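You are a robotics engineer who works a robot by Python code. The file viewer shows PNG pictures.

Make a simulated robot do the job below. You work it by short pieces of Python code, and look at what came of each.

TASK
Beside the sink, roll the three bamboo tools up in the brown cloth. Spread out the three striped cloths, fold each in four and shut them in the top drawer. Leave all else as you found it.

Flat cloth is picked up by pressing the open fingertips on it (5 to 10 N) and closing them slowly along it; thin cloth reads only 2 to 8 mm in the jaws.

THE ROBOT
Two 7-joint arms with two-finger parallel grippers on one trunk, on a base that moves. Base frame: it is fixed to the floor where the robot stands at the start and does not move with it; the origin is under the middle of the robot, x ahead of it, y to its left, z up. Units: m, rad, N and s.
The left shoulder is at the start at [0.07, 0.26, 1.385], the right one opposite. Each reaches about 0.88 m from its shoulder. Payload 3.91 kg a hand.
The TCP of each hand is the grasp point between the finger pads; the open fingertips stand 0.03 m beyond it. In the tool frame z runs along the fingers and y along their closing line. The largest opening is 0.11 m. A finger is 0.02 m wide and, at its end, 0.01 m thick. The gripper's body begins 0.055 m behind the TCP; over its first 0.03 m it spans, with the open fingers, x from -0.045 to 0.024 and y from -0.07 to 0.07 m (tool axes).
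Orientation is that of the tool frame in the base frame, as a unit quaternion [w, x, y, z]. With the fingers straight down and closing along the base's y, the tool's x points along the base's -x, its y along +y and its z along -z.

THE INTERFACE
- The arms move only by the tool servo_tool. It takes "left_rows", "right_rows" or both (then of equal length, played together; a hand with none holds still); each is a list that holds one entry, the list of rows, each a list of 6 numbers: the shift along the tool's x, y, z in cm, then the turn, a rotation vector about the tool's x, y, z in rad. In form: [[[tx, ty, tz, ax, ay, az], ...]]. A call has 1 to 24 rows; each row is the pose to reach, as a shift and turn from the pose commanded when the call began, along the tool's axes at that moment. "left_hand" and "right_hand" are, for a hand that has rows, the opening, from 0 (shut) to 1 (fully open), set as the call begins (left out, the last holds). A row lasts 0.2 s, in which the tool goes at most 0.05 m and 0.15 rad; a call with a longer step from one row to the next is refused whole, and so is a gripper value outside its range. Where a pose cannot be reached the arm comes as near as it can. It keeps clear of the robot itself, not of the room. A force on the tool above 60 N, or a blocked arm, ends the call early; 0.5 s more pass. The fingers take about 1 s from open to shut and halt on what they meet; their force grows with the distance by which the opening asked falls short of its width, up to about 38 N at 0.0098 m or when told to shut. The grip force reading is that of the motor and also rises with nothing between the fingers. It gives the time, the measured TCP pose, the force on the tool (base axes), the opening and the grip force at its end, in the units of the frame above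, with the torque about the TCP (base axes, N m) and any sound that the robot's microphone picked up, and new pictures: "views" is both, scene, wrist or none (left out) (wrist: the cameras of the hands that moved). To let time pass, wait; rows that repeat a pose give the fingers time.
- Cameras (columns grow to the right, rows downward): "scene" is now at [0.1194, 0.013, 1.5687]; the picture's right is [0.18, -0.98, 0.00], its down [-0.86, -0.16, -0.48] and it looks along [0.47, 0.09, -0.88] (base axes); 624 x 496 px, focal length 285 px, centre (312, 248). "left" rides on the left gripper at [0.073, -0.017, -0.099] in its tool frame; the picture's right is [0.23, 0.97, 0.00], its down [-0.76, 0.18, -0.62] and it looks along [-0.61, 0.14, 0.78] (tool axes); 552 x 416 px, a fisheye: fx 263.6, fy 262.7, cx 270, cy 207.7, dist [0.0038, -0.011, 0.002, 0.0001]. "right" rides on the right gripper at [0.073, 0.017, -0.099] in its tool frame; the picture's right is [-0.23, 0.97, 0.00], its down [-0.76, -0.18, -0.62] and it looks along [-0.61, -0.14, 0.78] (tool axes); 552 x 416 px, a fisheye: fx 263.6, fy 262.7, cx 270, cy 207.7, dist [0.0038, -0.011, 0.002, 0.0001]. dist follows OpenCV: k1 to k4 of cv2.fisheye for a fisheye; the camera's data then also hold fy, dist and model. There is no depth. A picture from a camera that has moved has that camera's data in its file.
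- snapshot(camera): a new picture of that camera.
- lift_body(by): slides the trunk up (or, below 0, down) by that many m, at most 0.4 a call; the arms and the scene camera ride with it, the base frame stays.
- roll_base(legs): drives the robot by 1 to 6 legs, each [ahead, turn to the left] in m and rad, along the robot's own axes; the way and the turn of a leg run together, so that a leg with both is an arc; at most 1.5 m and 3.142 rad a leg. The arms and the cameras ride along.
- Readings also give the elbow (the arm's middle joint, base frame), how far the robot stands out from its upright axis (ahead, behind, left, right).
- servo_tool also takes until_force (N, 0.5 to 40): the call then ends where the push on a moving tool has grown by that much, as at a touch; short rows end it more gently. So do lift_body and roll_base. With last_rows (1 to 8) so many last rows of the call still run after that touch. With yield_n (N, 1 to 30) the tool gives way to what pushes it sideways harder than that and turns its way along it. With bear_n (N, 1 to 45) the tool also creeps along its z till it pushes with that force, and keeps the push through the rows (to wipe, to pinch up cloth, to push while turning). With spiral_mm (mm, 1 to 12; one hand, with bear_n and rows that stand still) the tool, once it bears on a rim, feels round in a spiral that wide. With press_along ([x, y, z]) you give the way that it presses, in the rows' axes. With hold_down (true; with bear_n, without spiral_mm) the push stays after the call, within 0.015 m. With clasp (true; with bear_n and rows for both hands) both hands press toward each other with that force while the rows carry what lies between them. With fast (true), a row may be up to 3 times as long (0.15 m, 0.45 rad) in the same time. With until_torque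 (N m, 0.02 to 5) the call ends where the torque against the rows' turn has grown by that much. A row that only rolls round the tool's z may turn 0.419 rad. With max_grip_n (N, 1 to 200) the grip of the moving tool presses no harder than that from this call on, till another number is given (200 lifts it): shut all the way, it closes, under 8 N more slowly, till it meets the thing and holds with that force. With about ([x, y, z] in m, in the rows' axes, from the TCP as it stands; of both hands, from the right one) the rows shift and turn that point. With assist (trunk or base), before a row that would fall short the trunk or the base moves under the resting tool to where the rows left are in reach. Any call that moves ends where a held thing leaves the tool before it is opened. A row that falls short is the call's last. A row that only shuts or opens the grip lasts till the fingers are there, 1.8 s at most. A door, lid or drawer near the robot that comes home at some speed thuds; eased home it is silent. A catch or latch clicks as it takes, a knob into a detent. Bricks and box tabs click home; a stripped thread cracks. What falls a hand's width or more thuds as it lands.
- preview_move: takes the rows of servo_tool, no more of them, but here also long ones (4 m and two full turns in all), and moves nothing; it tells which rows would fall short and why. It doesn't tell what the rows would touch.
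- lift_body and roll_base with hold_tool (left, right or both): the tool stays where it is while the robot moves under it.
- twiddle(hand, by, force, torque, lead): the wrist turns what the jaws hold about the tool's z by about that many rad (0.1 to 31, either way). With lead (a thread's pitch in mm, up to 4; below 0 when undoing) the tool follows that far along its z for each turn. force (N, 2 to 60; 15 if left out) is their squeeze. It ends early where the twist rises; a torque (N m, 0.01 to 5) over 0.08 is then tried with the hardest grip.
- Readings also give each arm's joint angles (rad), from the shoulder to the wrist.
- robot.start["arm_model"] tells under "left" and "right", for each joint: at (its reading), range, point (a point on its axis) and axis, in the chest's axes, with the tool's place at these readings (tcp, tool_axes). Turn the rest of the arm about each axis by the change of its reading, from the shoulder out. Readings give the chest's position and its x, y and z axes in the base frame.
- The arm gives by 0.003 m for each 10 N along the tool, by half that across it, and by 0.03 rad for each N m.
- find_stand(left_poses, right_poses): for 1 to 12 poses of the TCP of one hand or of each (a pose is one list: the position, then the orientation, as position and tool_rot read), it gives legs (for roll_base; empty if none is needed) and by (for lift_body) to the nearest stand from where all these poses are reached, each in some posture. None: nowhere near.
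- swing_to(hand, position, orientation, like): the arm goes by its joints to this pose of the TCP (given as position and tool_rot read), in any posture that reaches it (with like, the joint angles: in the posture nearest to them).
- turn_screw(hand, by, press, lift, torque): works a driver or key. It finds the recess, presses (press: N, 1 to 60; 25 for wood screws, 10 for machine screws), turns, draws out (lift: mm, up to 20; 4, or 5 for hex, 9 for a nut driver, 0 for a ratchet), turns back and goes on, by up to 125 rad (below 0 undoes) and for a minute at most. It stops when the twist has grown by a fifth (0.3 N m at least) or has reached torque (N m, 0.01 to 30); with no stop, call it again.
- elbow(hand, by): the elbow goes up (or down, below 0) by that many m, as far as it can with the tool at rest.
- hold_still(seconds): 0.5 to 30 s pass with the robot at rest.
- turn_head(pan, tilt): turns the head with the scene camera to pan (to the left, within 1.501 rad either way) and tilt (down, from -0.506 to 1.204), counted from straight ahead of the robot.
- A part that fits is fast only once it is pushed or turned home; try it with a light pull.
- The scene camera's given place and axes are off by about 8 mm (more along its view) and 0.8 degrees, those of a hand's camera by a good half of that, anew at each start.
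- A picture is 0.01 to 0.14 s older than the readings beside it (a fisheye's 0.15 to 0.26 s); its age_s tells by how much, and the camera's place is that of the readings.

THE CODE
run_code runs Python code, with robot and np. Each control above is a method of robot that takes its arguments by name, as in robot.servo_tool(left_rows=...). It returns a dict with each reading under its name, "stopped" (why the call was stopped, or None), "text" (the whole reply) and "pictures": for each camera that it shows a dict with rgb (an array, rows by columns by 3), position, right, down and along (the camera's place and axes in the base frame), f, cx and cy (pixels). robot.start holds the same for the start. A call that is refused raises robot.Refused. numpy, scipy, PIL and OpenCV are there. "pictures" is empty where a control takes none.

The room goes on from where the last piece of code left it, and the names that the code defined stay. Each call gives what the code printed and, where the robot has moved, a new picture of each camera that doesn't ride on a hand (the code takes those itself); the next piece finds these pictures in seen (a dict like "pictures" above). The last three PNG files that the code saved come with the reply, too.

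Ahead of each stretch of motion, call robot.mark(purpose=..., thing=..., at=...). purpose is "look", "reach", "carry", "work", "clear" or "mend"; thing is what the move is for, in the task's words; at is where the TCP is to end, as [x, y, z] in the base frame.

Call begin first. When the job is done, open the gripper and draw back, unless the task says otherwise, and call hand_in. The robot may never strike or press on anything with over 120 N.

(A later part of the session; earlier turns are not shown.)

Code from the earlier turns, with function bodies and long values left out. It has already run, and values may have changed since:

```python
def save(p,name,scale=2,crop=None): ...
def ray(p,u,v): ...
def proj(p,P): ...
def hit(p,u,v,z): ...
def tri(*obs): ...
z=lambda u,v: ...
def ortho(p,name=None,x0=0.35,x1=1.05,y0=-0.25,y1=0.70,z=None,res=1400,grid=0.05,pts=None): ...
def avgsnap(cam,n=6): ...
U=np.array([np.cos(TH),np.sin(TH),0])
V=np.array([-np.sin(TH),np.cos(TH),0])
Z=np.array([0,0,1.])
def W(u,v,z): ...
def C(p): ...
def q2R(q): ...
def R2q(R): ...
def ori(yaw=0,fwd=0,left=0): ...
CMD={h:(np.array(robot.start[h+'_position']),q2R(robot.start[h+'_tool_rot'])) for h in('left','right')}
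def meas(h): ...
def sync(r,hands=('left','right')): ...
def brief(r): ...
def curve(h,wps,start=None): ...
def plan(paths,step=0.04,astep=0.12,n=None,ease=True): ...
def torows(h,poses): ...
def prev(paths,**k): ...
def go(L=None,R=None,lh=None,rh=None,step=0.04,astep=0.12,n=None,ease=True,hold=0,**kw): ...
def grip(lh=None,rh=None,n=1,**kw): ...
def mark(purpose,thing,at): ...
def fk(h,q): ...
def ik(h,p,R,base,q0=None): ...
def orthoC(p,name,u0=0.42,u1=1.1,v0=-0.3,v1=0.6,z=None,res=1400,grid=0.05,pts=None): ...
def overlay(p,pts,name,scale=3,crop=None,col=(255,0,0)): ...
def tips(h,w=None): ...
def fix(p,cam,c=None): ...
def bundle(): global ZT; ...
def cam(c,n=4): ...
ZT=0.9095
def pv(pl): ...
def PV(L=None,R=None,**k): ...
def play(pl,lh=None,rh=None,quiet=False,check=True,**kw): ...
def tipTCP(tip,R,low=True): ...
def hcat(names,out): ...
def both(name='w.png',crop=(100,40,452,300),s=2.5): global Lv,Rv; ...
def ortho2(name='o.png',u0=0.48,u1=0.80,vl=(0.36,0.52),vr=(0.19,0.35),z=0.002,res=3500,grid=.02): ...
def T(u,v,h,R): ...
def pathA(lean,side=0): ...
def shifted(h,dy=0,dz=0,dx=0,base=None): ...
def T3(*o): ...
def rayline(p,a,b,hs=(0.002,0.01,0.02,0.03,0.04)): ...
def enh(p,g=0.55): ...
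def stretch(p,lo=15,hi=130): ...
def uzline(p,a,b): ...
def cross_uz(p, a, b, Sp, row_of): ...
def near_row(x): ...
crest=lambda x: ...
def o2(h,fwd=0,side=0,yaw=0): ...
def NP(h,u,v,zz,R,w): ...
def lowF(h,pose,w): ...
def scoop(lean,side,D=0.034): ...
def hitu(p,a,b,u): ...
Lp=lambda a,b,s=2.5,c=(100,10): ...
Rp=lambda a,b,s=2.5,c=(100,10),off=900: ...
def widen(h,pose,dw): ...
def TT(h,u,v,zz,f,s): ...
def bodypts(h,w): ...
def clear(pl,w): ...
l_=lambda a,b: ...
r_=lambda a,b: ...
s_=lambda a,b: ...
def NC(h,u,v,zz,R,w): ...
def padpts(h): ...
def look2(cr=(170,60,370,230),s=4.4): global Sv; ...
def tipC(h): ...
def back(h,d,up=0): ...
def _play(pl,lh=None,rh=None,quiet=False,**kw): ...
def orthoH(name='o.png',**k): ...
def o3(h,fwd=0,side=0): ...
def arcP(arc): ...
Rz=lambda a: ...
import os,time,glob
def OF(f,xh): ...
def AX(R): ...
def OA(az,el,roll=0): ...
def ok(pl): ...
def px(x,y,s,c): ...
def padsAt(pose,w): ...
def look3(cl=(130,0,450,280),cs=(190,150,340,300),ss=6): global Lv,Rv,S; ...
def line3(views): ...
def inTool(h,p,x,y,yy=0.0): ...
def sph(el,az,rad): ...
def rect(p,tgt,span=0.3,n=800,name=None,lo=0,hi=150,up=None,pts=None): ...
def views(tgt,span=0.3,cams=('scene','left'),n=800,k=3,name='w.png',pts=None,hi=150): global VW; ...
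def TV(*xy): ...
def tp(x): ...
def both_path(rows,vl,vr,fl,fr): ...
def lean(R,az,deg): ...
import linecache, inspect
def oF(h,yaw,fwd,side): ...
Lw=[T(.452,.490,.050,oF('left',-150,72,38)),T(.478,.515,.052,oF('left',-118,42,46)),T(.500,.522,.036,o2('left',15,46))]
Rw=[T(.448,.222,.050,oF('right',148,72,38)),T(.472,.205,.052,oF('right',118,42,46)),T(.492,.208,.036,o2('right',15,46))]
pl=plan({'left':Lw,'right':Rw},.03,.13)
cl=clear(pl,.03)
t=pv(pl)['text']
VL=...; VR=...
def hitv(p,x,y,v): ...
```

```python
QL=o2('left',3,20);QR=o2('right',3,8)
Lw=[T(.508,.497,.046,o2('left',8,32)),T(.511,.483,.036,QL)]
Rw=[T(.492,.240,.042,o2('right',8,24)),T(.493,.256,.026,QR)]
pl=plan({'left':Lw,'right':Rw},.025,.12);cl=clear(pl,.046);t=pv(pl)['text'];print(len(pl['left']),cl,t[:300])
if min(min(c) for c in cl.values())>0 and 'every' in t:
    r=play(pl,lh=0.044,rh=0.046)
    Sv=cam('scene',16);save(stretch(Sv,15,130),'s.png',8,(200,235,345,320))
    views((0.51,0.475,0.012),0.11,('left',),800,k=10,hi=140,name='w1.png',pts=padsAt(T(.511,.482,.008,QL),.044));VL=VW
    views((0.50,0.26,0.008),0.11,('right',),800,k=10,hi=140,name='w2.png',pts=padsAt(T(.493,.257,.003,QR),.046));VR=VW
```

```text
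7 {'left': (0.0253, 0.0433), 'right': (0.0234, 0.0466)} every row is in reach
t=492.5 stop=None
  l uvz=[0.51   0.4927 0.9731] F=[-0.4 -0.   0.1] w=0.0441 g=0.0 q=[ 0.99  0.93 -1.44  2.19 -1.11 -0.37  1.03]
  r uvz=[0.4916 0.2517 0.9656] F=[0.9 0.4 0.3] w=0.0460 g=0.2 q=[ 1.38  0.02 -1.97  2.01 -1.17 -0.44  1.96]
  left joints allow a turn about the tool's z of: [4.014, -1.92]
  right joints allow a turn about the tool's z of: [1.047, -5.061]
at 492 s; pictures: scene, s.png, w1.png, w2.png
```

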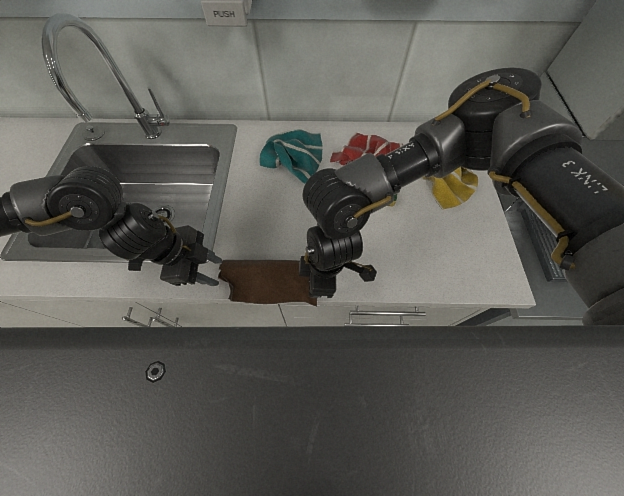

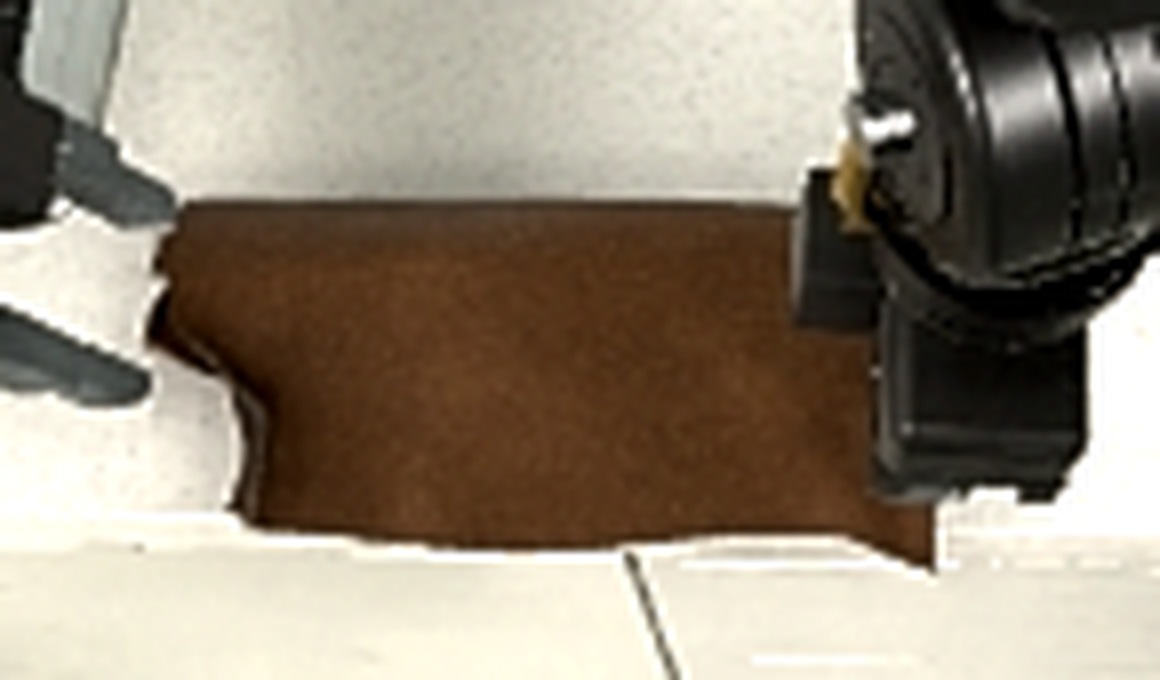

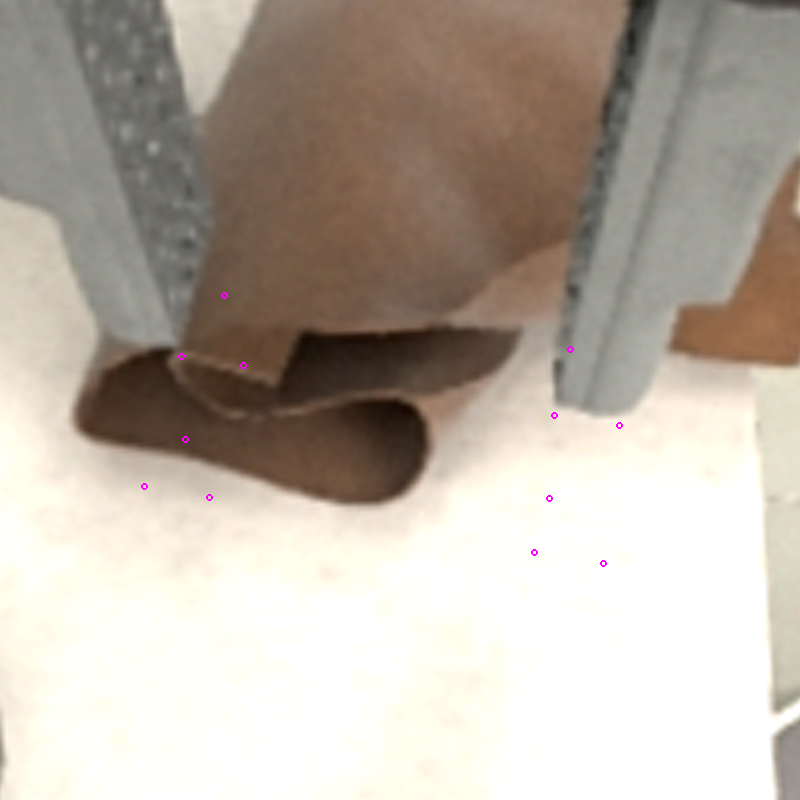

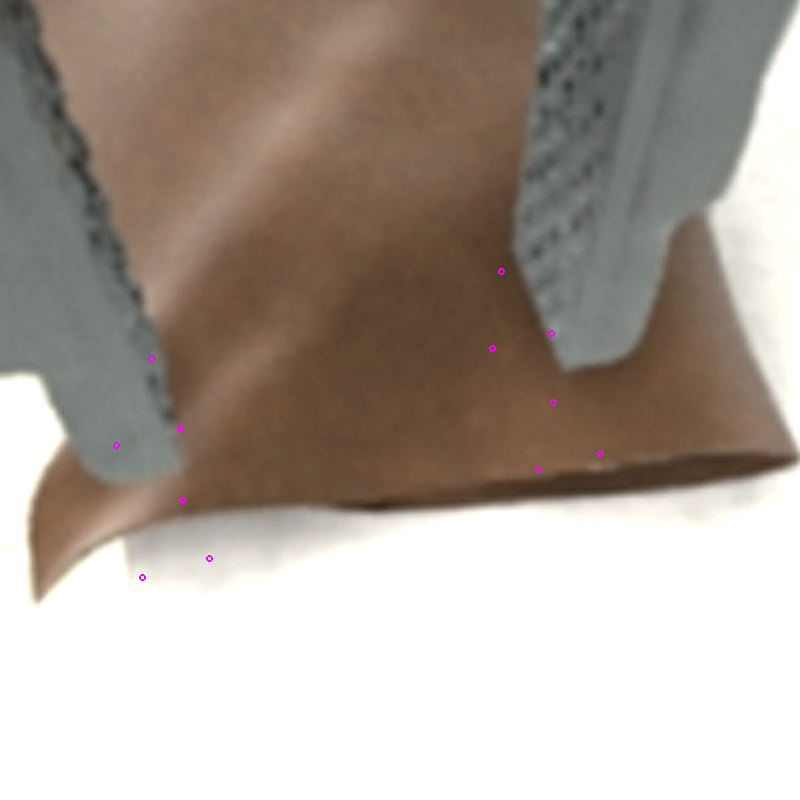

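```python
Lw=[T(.511,.480,.022,QL),T(.511,.4795,.0085,QL)]
Rw=[T(.493,.258,.014,QR),T(.493,.258,.0032,QR)]
r=go(Lw,Rw,step=.006,ease=False,hold=1,until_force=5)
Sv=cam('scene',16);save(stretch(Sv,15,130),'s.png',8,(200,235,345,320))
views((0.51,0.475,0.012),0.11,('left',),800,k=10,hi=140,name='w1.png')
views((0.50,0.26,0.008),0.11,('right',),800,k=10,hi=140,name='w2.png')
```

```text
t=494.4 stop=stopped in row 6 (right hand): the force on the tool changed by as much as was asked; the commanded pose now lies on the row's line, as far along as the tool got
  l uvz=[0.51   0.4891 0.9462] F=[-0.3 -0.2  0.4] w=0.0441 g=0.1 q=[ 0.93  0.91 -1.45  2.13 -1.05 -0.4   0.95]
  r uvz=[0.4922 0.2541 0.944 ] F=[0.8 0.3 1.4] w=0.0460 g=0.2 q=[ 1.33  0.02 -1.99  1.96 -1.14 -0.47  1.89]
  left joints allow a turn about the tool's z of: [3.84, -2.094]
  right joints allow a turn about the tool's z of: [1.047, -5.061]
  stopped in row 6 (right hand): the force on the tool changed by as much as was asked; the commanded pose now lies on the row's line, as far along as the tool got
at 494 s; pictures: scene, s.png, w1.png, w2.png
```

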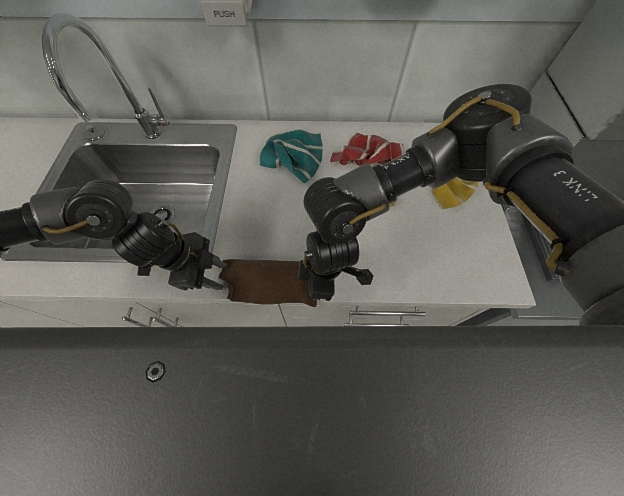

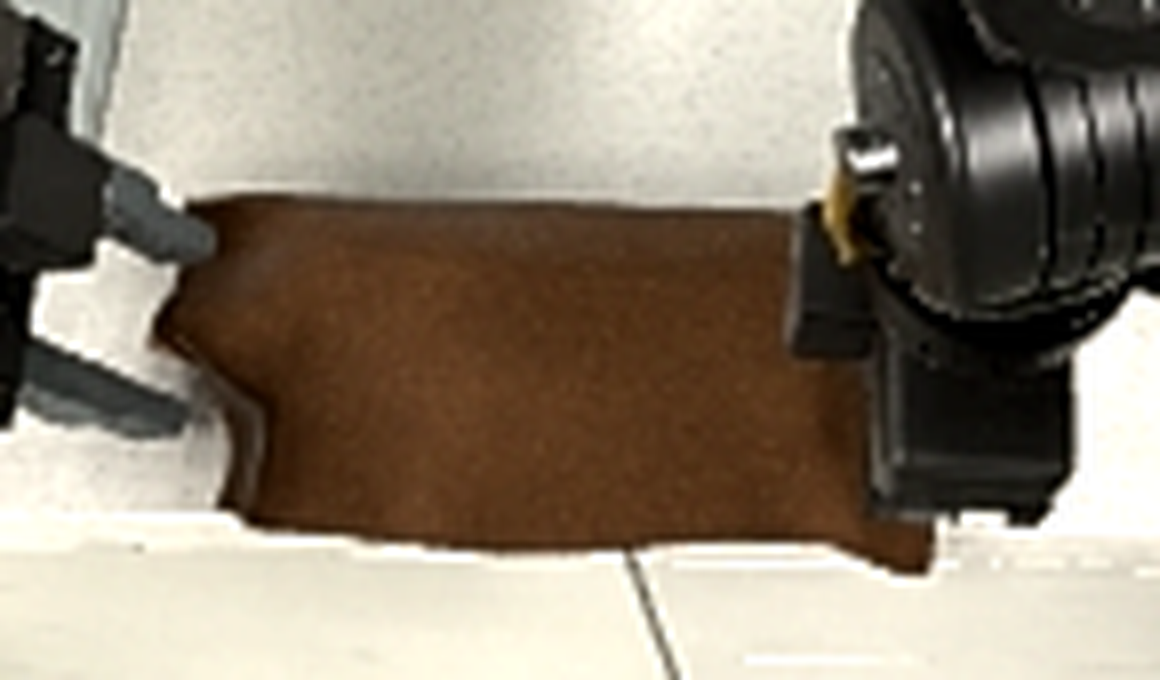

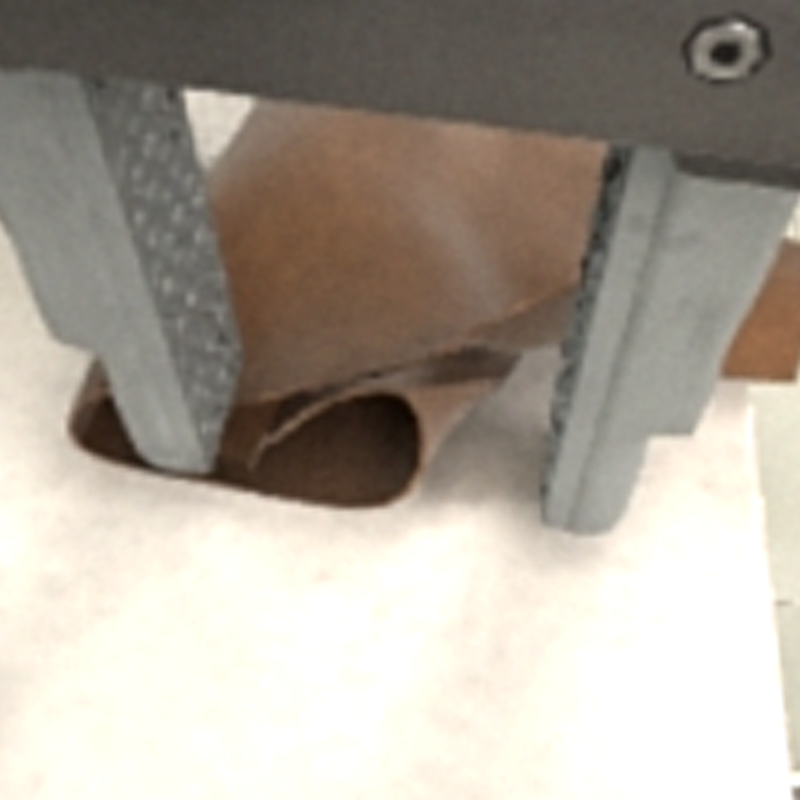

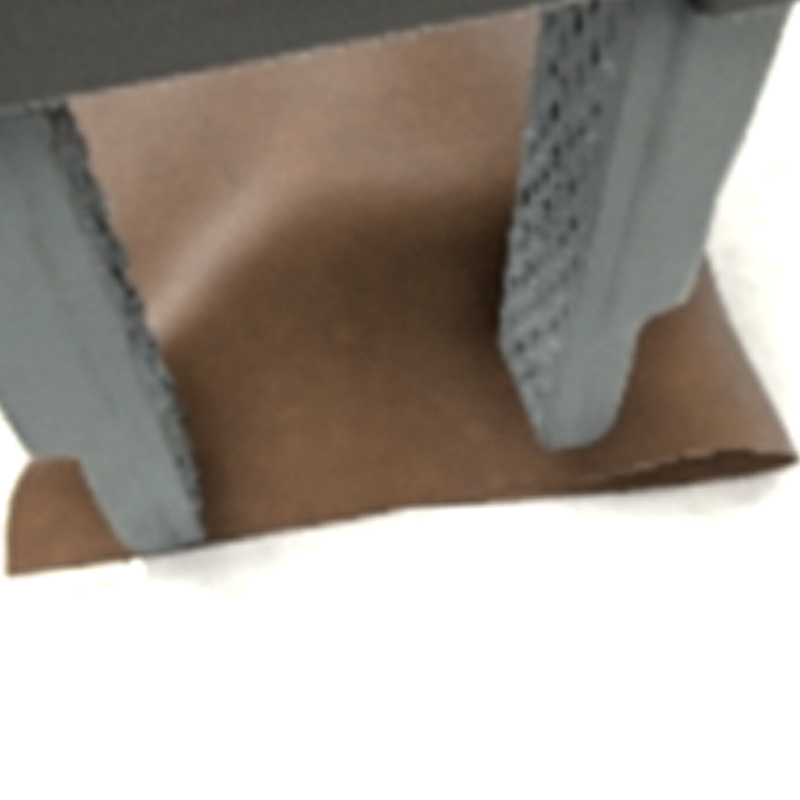

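```python
a,b=CMD['left'],CMD['right'];print(tipC('left'),tipC('right'))
ks=np.r_[0,0,np.linspace(.08,1,14)]
mark('work','ends of the roll of brown cloth',b[0]+U*.006)
r=play({'left':[(a[0]+U*.002*k-Z*.0005,a[1]) for k in ks],'right':[(b[0]+U*.006*k-Z*.0006,b[1]) for k in ks]},lh=0,rh=0,max_grip_n=7.5)
time.sleep(.5)
Sv=cam('scene',16);save(stretch(Sv,15,130),'s.png',8,(200,235,345,320))
views((0.51,0.475,0.012),0.11,('left',),800,k=10,hi=140,name='w1.png')
views((0.50,0.26,0.008),0.11,('right',),800,k=10,hi=140,name='w2.png')
```

```text
[0.5115 0.4787 0.0086] [0.4937 0.2583 0.0048]
t=500.9 stop=None
  l uvz=[0.5125 0.4889 0.9459] F=[-0.6  0.3  0.9] w=0.0023 g=20.7 q=[ 0.93  0.91 -1.45  2.12 -1.05 -0.39  0.94]
  r uvz=[0.4979 0.2535 0.9437] F=[0.5 0.5 0.7] w=0.0023 g=8.2 q=[ 1.33  0.03 -1.98  1.94 -1.13 -0.46  1.87]
  left joints allow a turn about the tool's z of: [3.84, -2.094]
  right joints allow a turn about the tool's z of: [1.222, -5.061]
at 501 s; pictures: scene, s.png, w1.png, w2.png
```

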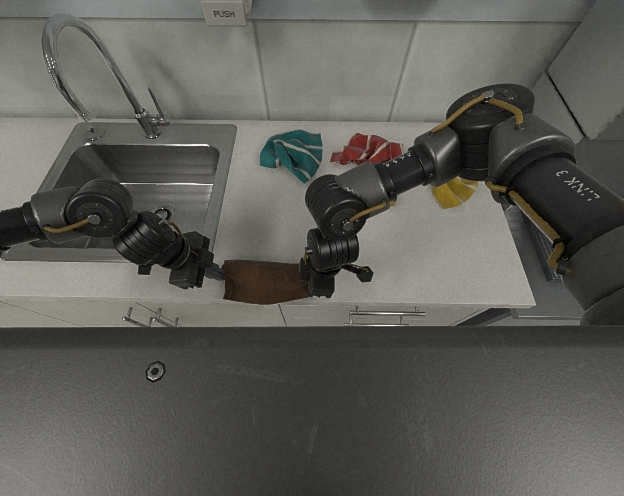

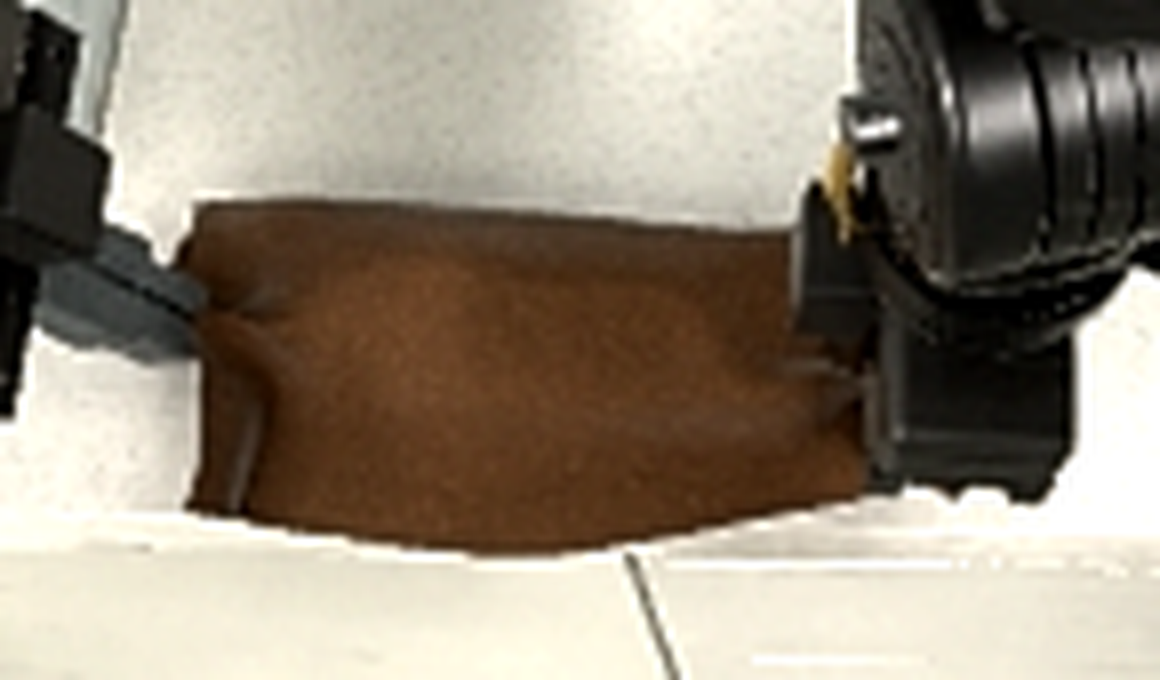

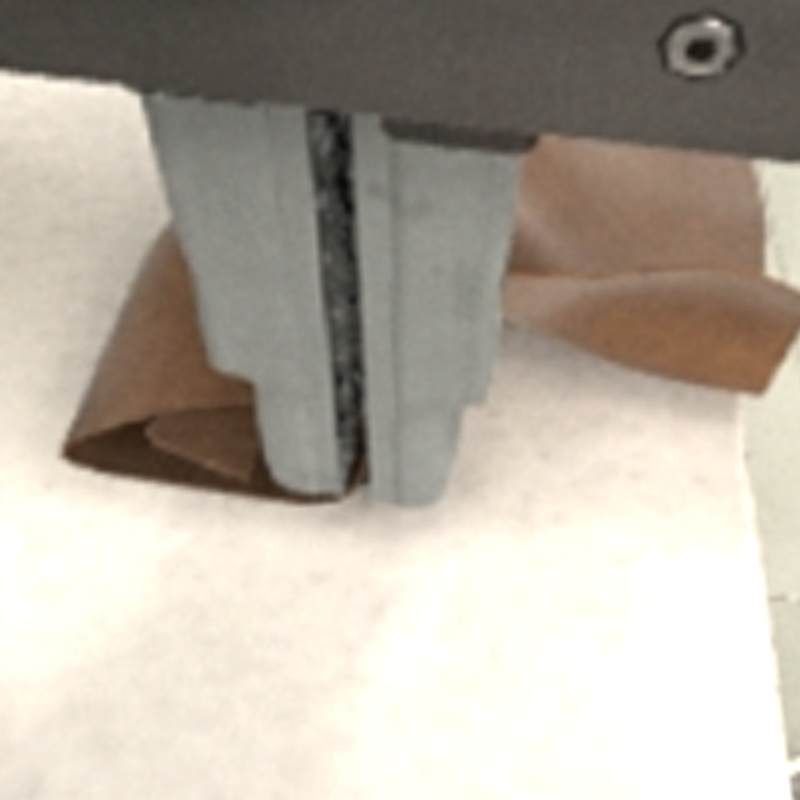

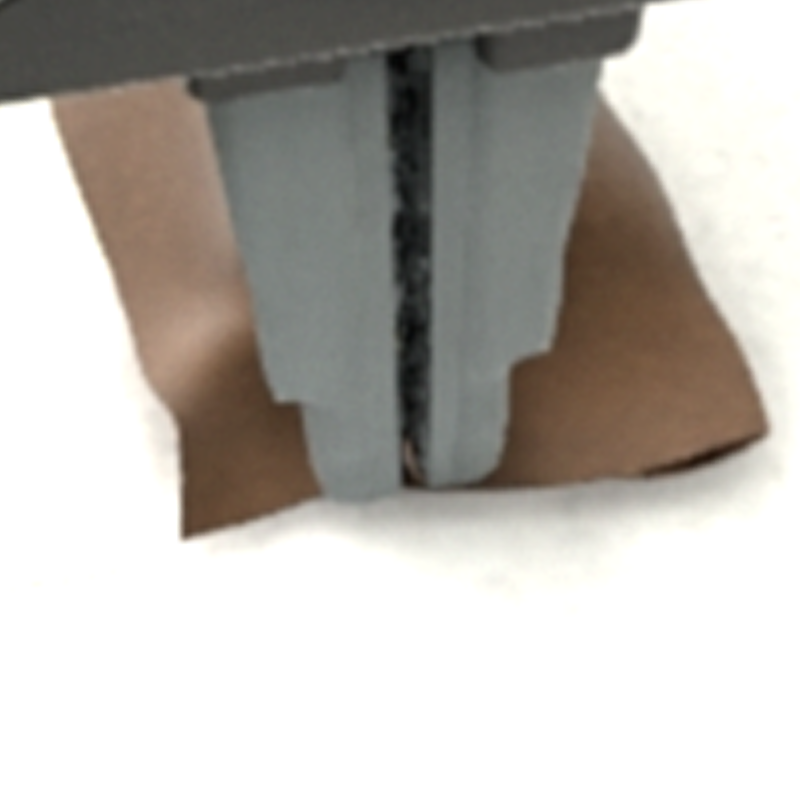

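```python
Lw=[T(.515,.479,.020,o2('left',0,21)),T(.521,.480,.036,o2('left',-6,23))]
Rw=[T(.501,.258,.017,o2('right',0,11)),T(.509,.257,.034,o2('right',-6,17))]
mark('work','roll the brown cloth on over its tail',T(.57,.257,.04,QR)[0])
r=go(Lw,Rw,step=.007,ease=False,max_grip_n=14)
Sv=cam('scene',16);save(stretch(Sv,15,130),'s.png',8,(200,235,345,320))
views((0.515,0.475,0.018),0.12,('left',),800,k=10,hi=140,name='w1.png')
views((0.505,0.26,0.015),0.12,('right',),800,k=10,hi=140,name='w2.png')
```

```text
t=502.4 stop=None
  l uvz=[0.5246 0.4911 0.9738] F=[-0.3 -0.4  0.3] w=0.0023 g=21.3 q=[ 1.02  0.89 -1.42  2.04 -1.16 -0.14  1.02]
  r uvz=[0.5119 0.248  0.9716] F=[0.4 0.7 0.2] w=0.0023 g=14.9 q=[ 1.34  0.22 -1.88  1.96 -1.   -0.28  1.67]
  left joints allow a turn about the tool's z of: [4.014, -1.92]
  right joints allow a turn about the tool's z of: [1.396, -4.887]
at 503 s; pictures: scene, s.png, w1.png, w2.png
```

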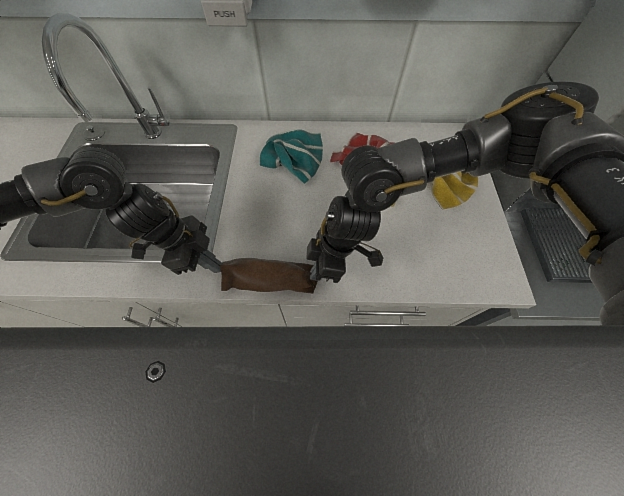

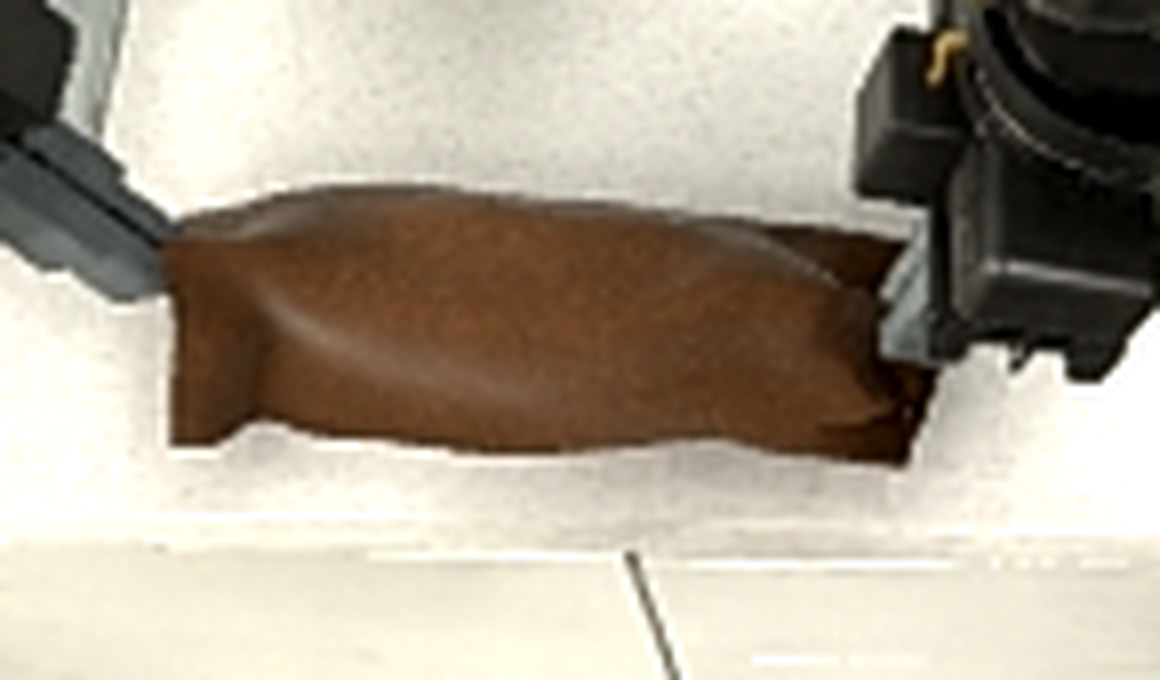

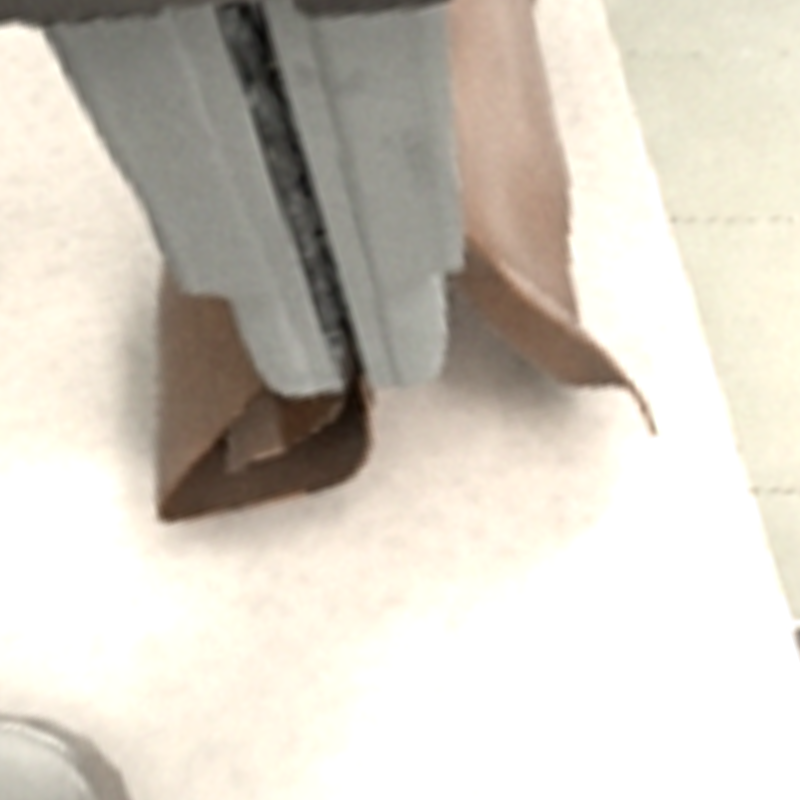

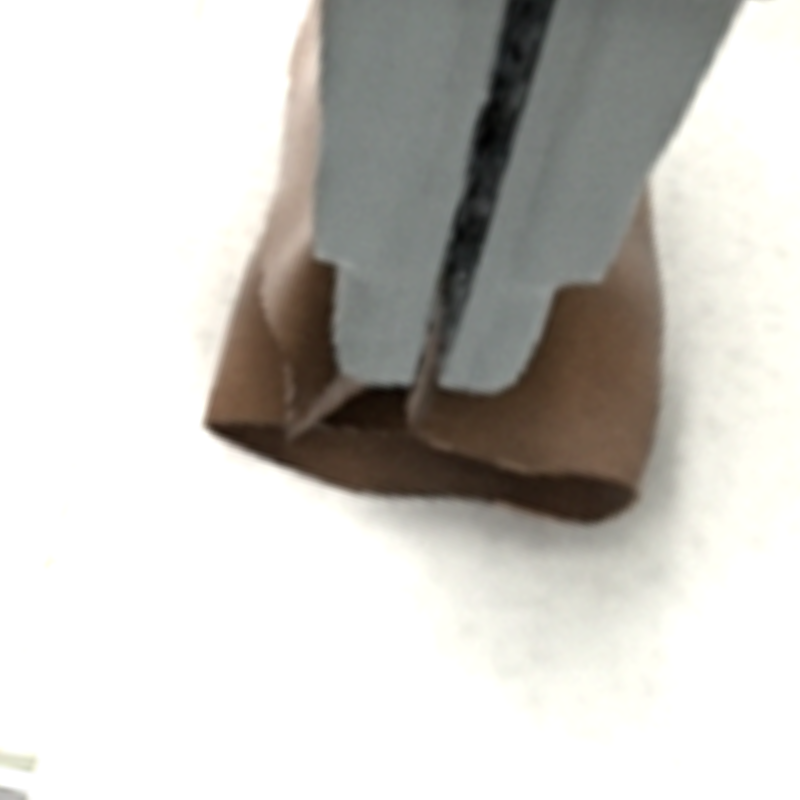

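```python
Lw=[T(.527,.480,.033,o2('left',-8,24)),T(.530,.480,.022,o2('left',-8,25))]
Rw=[T(.516,.256,.031,o2('right',-8,20)),T(.520,.255,.019,o2('right',-8,22))]
r=go(Lw,Rw,step=.006,ease=False,quiet=True)
mark('clear','roll of brown cloth',back('right',.04)[0])
pl={h:[(back(h,d)[0]+V*dv*(1 if h=='left' else -1),CMD[h][1]) for d,dv in[(0,0),(.001,.001),(.006,.005),(.016,.013),(.03,.022)]] for h in('left','right')}
r=play(pl,lh=0.016,rh=0.016,max_grip_n=200)
time.sleep(1.5)
Sv=cam('scene',16);orthoC(stretch(Sv,15,130),'o.png',0.42,0.62,0.2,0.54,z=ZT+.01,res=3600,grid=.02)
views((0.515,0.475,0.015),0.13,('left',),800,k=10,hi=140,name='w1.png')
views((0.51,0.26,0.012),0.13,('right',),800,k=10,hi=140,name='w2.png')
```

```text
t=505.7 stop=None
  l uvz=[0.5367 0.5279 0.9851] F=[0.1 0.3 0.4] w=0.0160 g=0.1 q=[ 1.04  0.97 -1.39  1.97 -1.17  0.    0.91]
  r uvz=[0.5273 0.2107 0.984 ] F=[0.8 0.6 0.5] w=0.0160 g=0.1 q=[ 1.35  0.39 -1.87  2.   -0.91 -0.21  1.54]
  left joints allow a turn about the tool's z of: [3.84, -2.094]
  right joints allow a turn about the tool's z of: [1.396, -4.712]
at 506 s; pictures: scene, o.png, w1.png, w2.png
```

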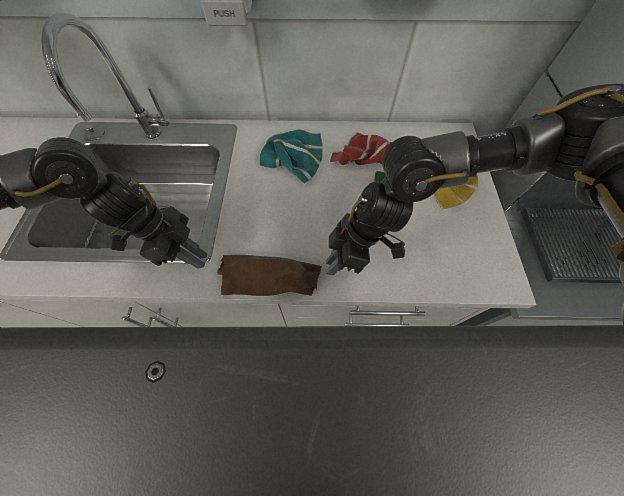

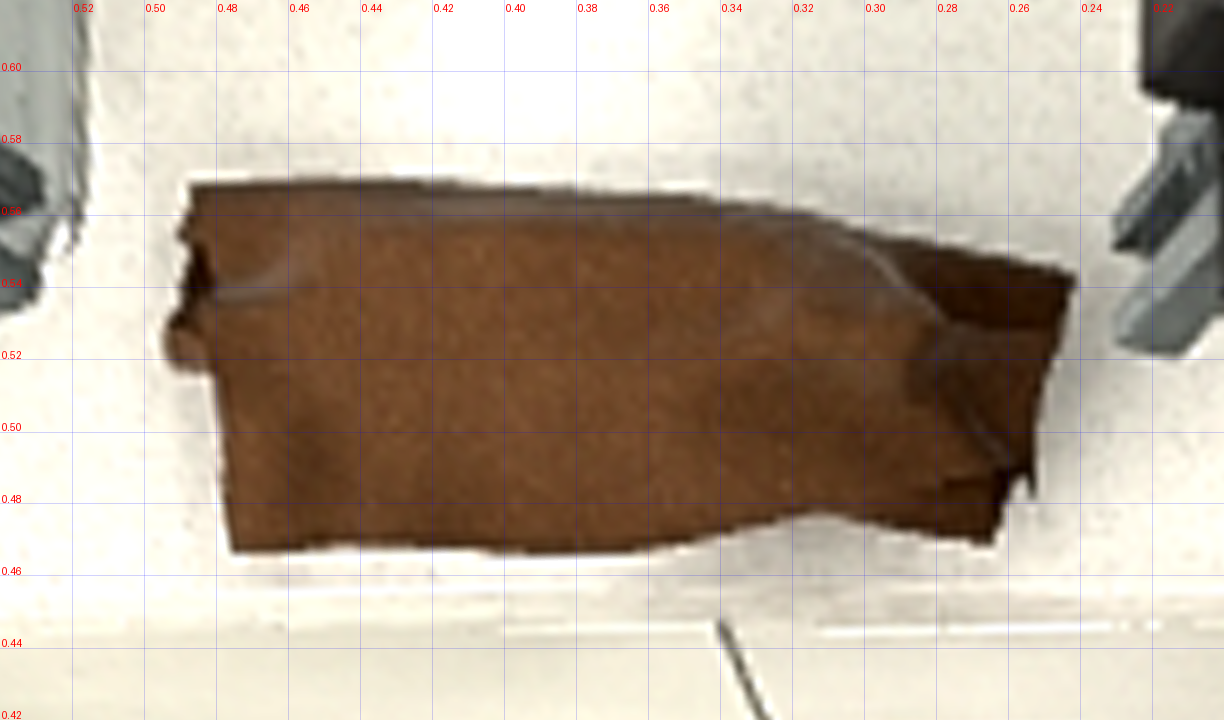

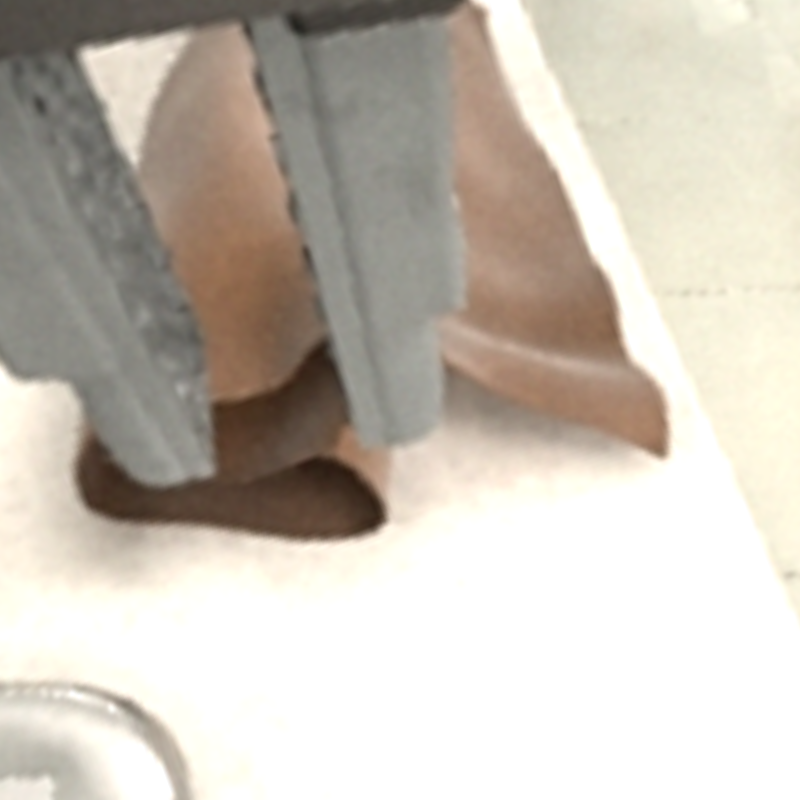

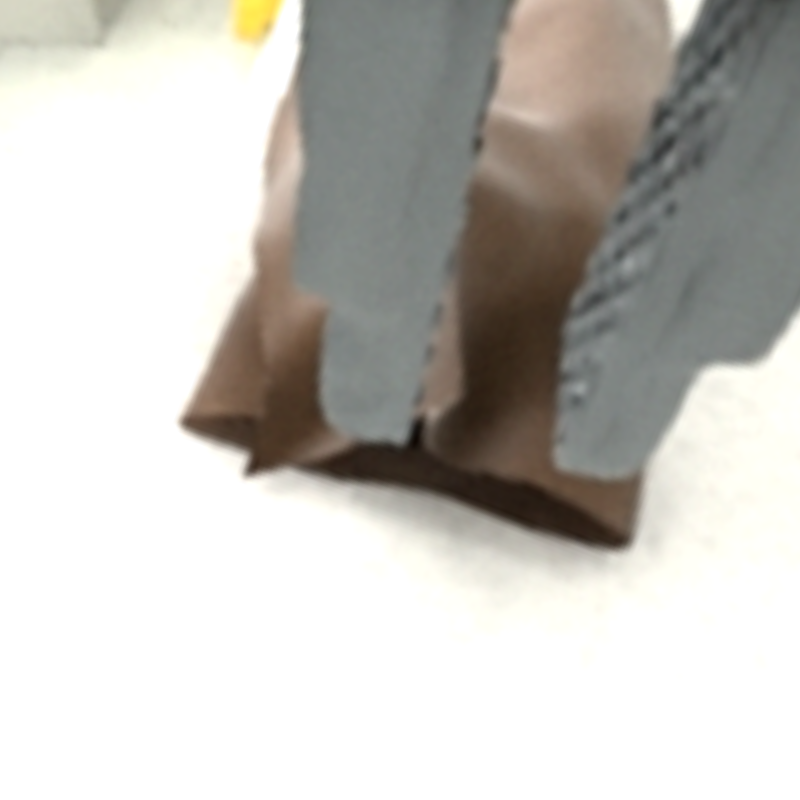

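```python
views((0.50,0.275,0.012),0.13,('scene','right'),900,k=30,hi=130,name='w2.png');VR=VW
views((0.52,0.47,0.012),0.14,('scene','left'),900,k=30,hi=130,name='w1.png');VL=VW
```

```text
at 506 s; pictures: w2.png, w1.png
```

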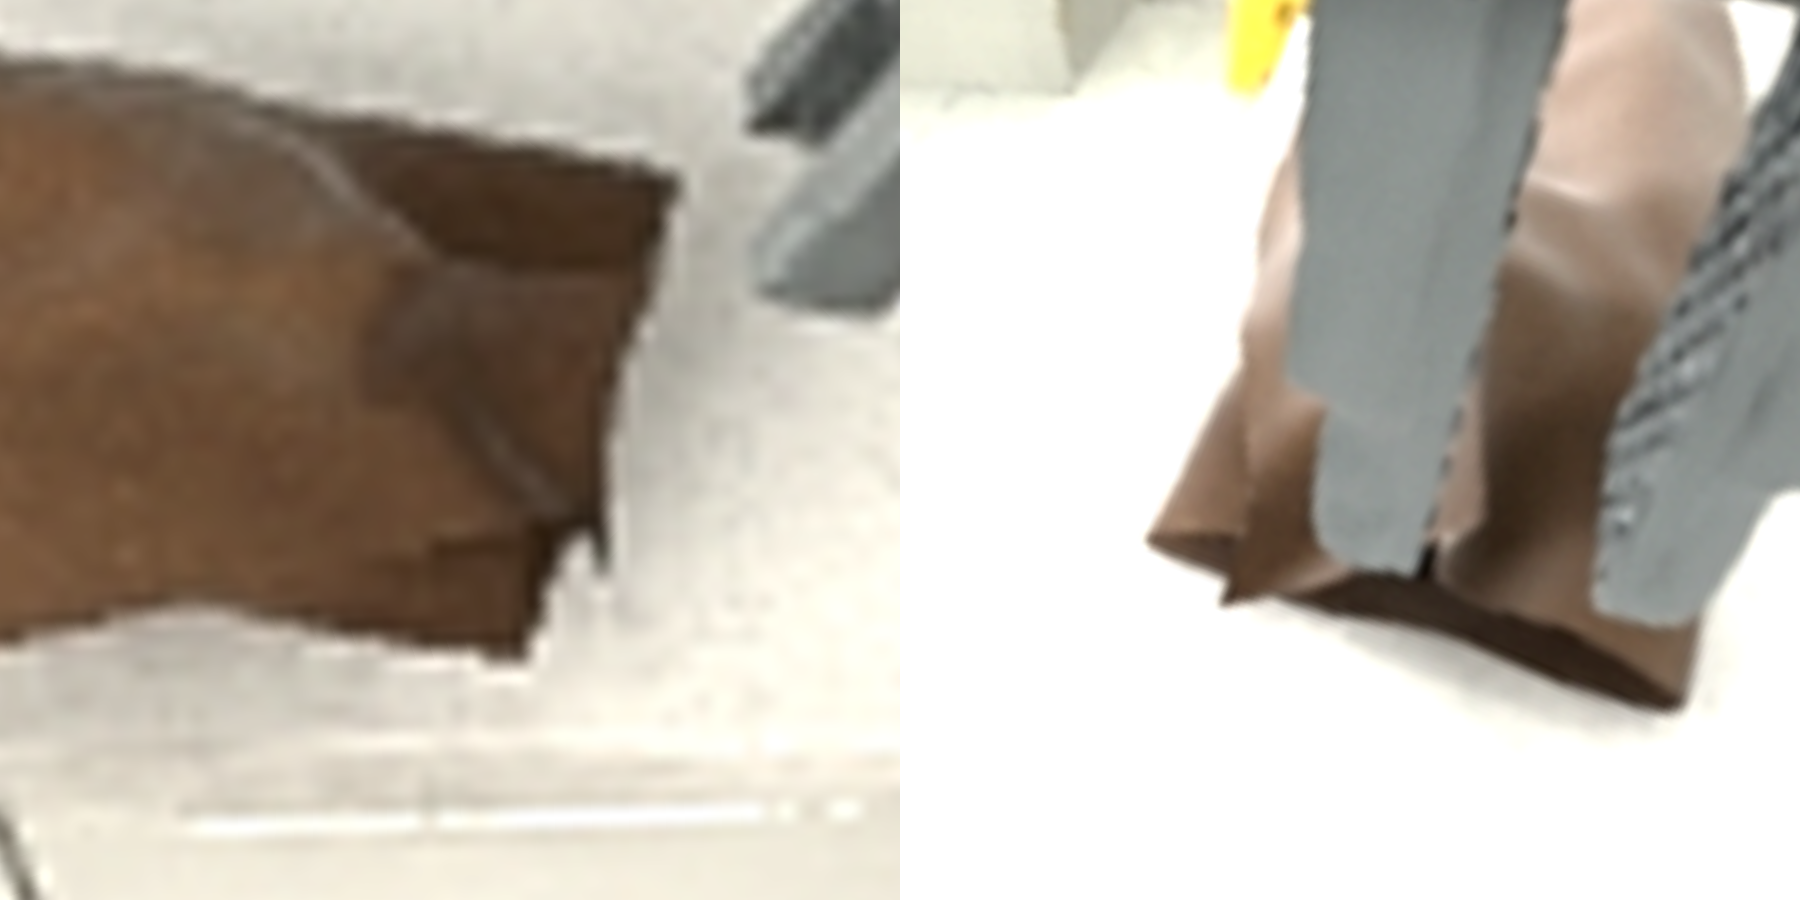

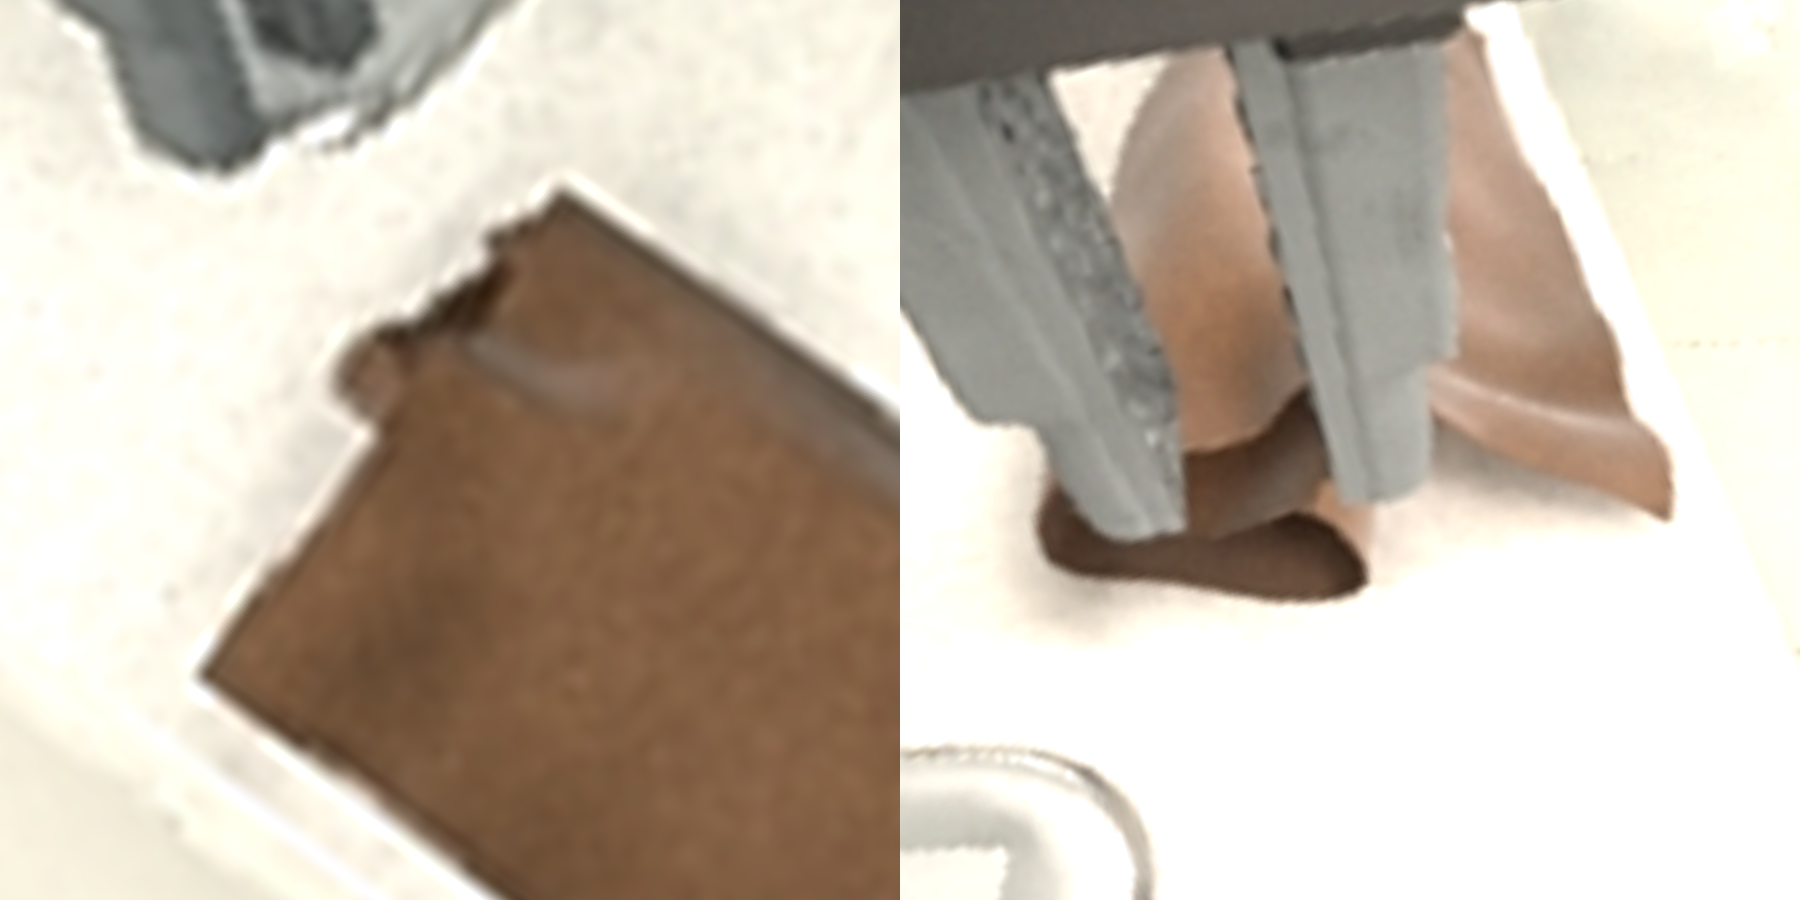

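```python
VW=VR
print('fold tip',TV((525,660),(1146,541)));print('outer corner',TV((605,575),(1222,604)));print('far fold',TV((680,178),(1680,710)))
print('pleat',TV((640,275),(1480,520)),'bump',TV((320,160),(1530,190)))
VW=VL
print('wall',TV((335,390),(1366,575)),'far',TV((562,188),(1040,520)),'tail',TV((200,678),(1670,520)),'pleat',TV((460,345),(1305,388)))
```

```text
fold tip (array([0.4716, 0.2644, 0.0006]), [0.0001, 0.0001])
outer corner (array([0.4849, 0.2528, 0.0002]), [0.0002, 0.0002])
far fold (array([0.547 , 0.2408, 0.001 ]), [0.0002, 0.0002])
pleat (array([0.5208, 0.2471, 0.0245]), [0.0011, 0.0011]) bump (array([0.526 , 0.2914, 0.0485]), [0.0036, 0.0036])
wall (array([0.5188, 0.4927, 0.0065]), [0.0, 0.0]) far (array([0.5663, 0.4858, 0.0135]), [0.0007, 0.0007]) tail (array([0.4695, 0.4777, 0.0017]), [0.0005, 0.0005]) pleat (array([0.5277, 0.4752, 0.028 ]), [0.0009, 0.0009])
at 506 s; pictures: none, as the robot has not moved
```

```python
QL=o2('left',3,20);QR=o2('right',5,4,-17)
Lw=[T(.529,.497,.046,o2('left',-2,22)),T(.527,.483,.034,QL),T(.527,.481,.016,QL)]
Rw=[T(.500,.243,.048,o2('right',0,12,-8)),T(.486,.266,.038,QR),T(.486,.268,.016,QR)]
pl=plan({'left':Lw,'right':Rw},.02,.1);cl=clear(pl,.044);t=pv(pl)['text'];print(len(pl['left']),cl,t[:300])
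if min(min(c) for c in cl.values())>0 and 'every' in t:
    mark('reach','ends of the roll of brown cloth',T(.486,.268,.003,QR)[0])
    r=play(pl,lh=0.044,rh=0.040)
    if r['right_contact_force'][2]<1.5 and r['left_contact_force'][2]<1.5:
        r=go([T(.527,.481,.0075,QL)],[T(.486,.268,.003,QR)],step=.003,ease=False,hold=1,until_force=6)
    print(tipC('left'),tipC('right'))
    views((0.525,0.475,0.012),0.12,('left',),800,k=10,hi=140,name='w1.png')
    views((0.495,0.265,0.008),0.11,('right',),800,k=10,hi=140,name='w2.png')
```

```text
7 {'left': (0.0114, 0.084), 'right': (0.0134, 0.098)} every row is in reach
t=507.6 stop=None
  l uvz=[0.525  0.4919 0.9528] F=[0.  0.1 0.7] w=0.0441 g=0.1 q=[ 0.95  0.9  -1.42  2.1  -1.09 -0.37  0.95]
  r uvz=[0.4828 0.2661 0.9547] F=[0.8 0.7 0.8] w=0.0403 g=0.1 q=[ 1.4  -0.14 -2.05  1.95 -1.22 -0.44  2.4 ]
  left joints allow a turn about the tool's z of: [4.014, -2.094]
  right joints allow a turn about the tool's z of: [0.524, -5.411]
t=509.0 stop=None
  l uvz=[0.5259 0.4913 0.946 ] F=[-0.1  0.5  0.8] w=0.0441 g=0.0 q=[ 0.93  0.9  -1.43  2.08 -1.07 -0.37  0.93]
  r uvz=[0.4828 0.2669 0.9428] F=[1.3 0.8 2.2] w=0.0399 g=0.0 q=[ 1.38 -0.14 -2.07  1.92 -1.2  -0.45  2.37]
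  left joints allow a turn about the tool's z of: [3.84, -2.094]
  right joints allow a turn about the tool's z of: [0.698, -5.411]
[0.527  0.481  0.0075] [0.486 0.268 0.003]
at 509 s; pictures: scene, w1.png, w2.png
```

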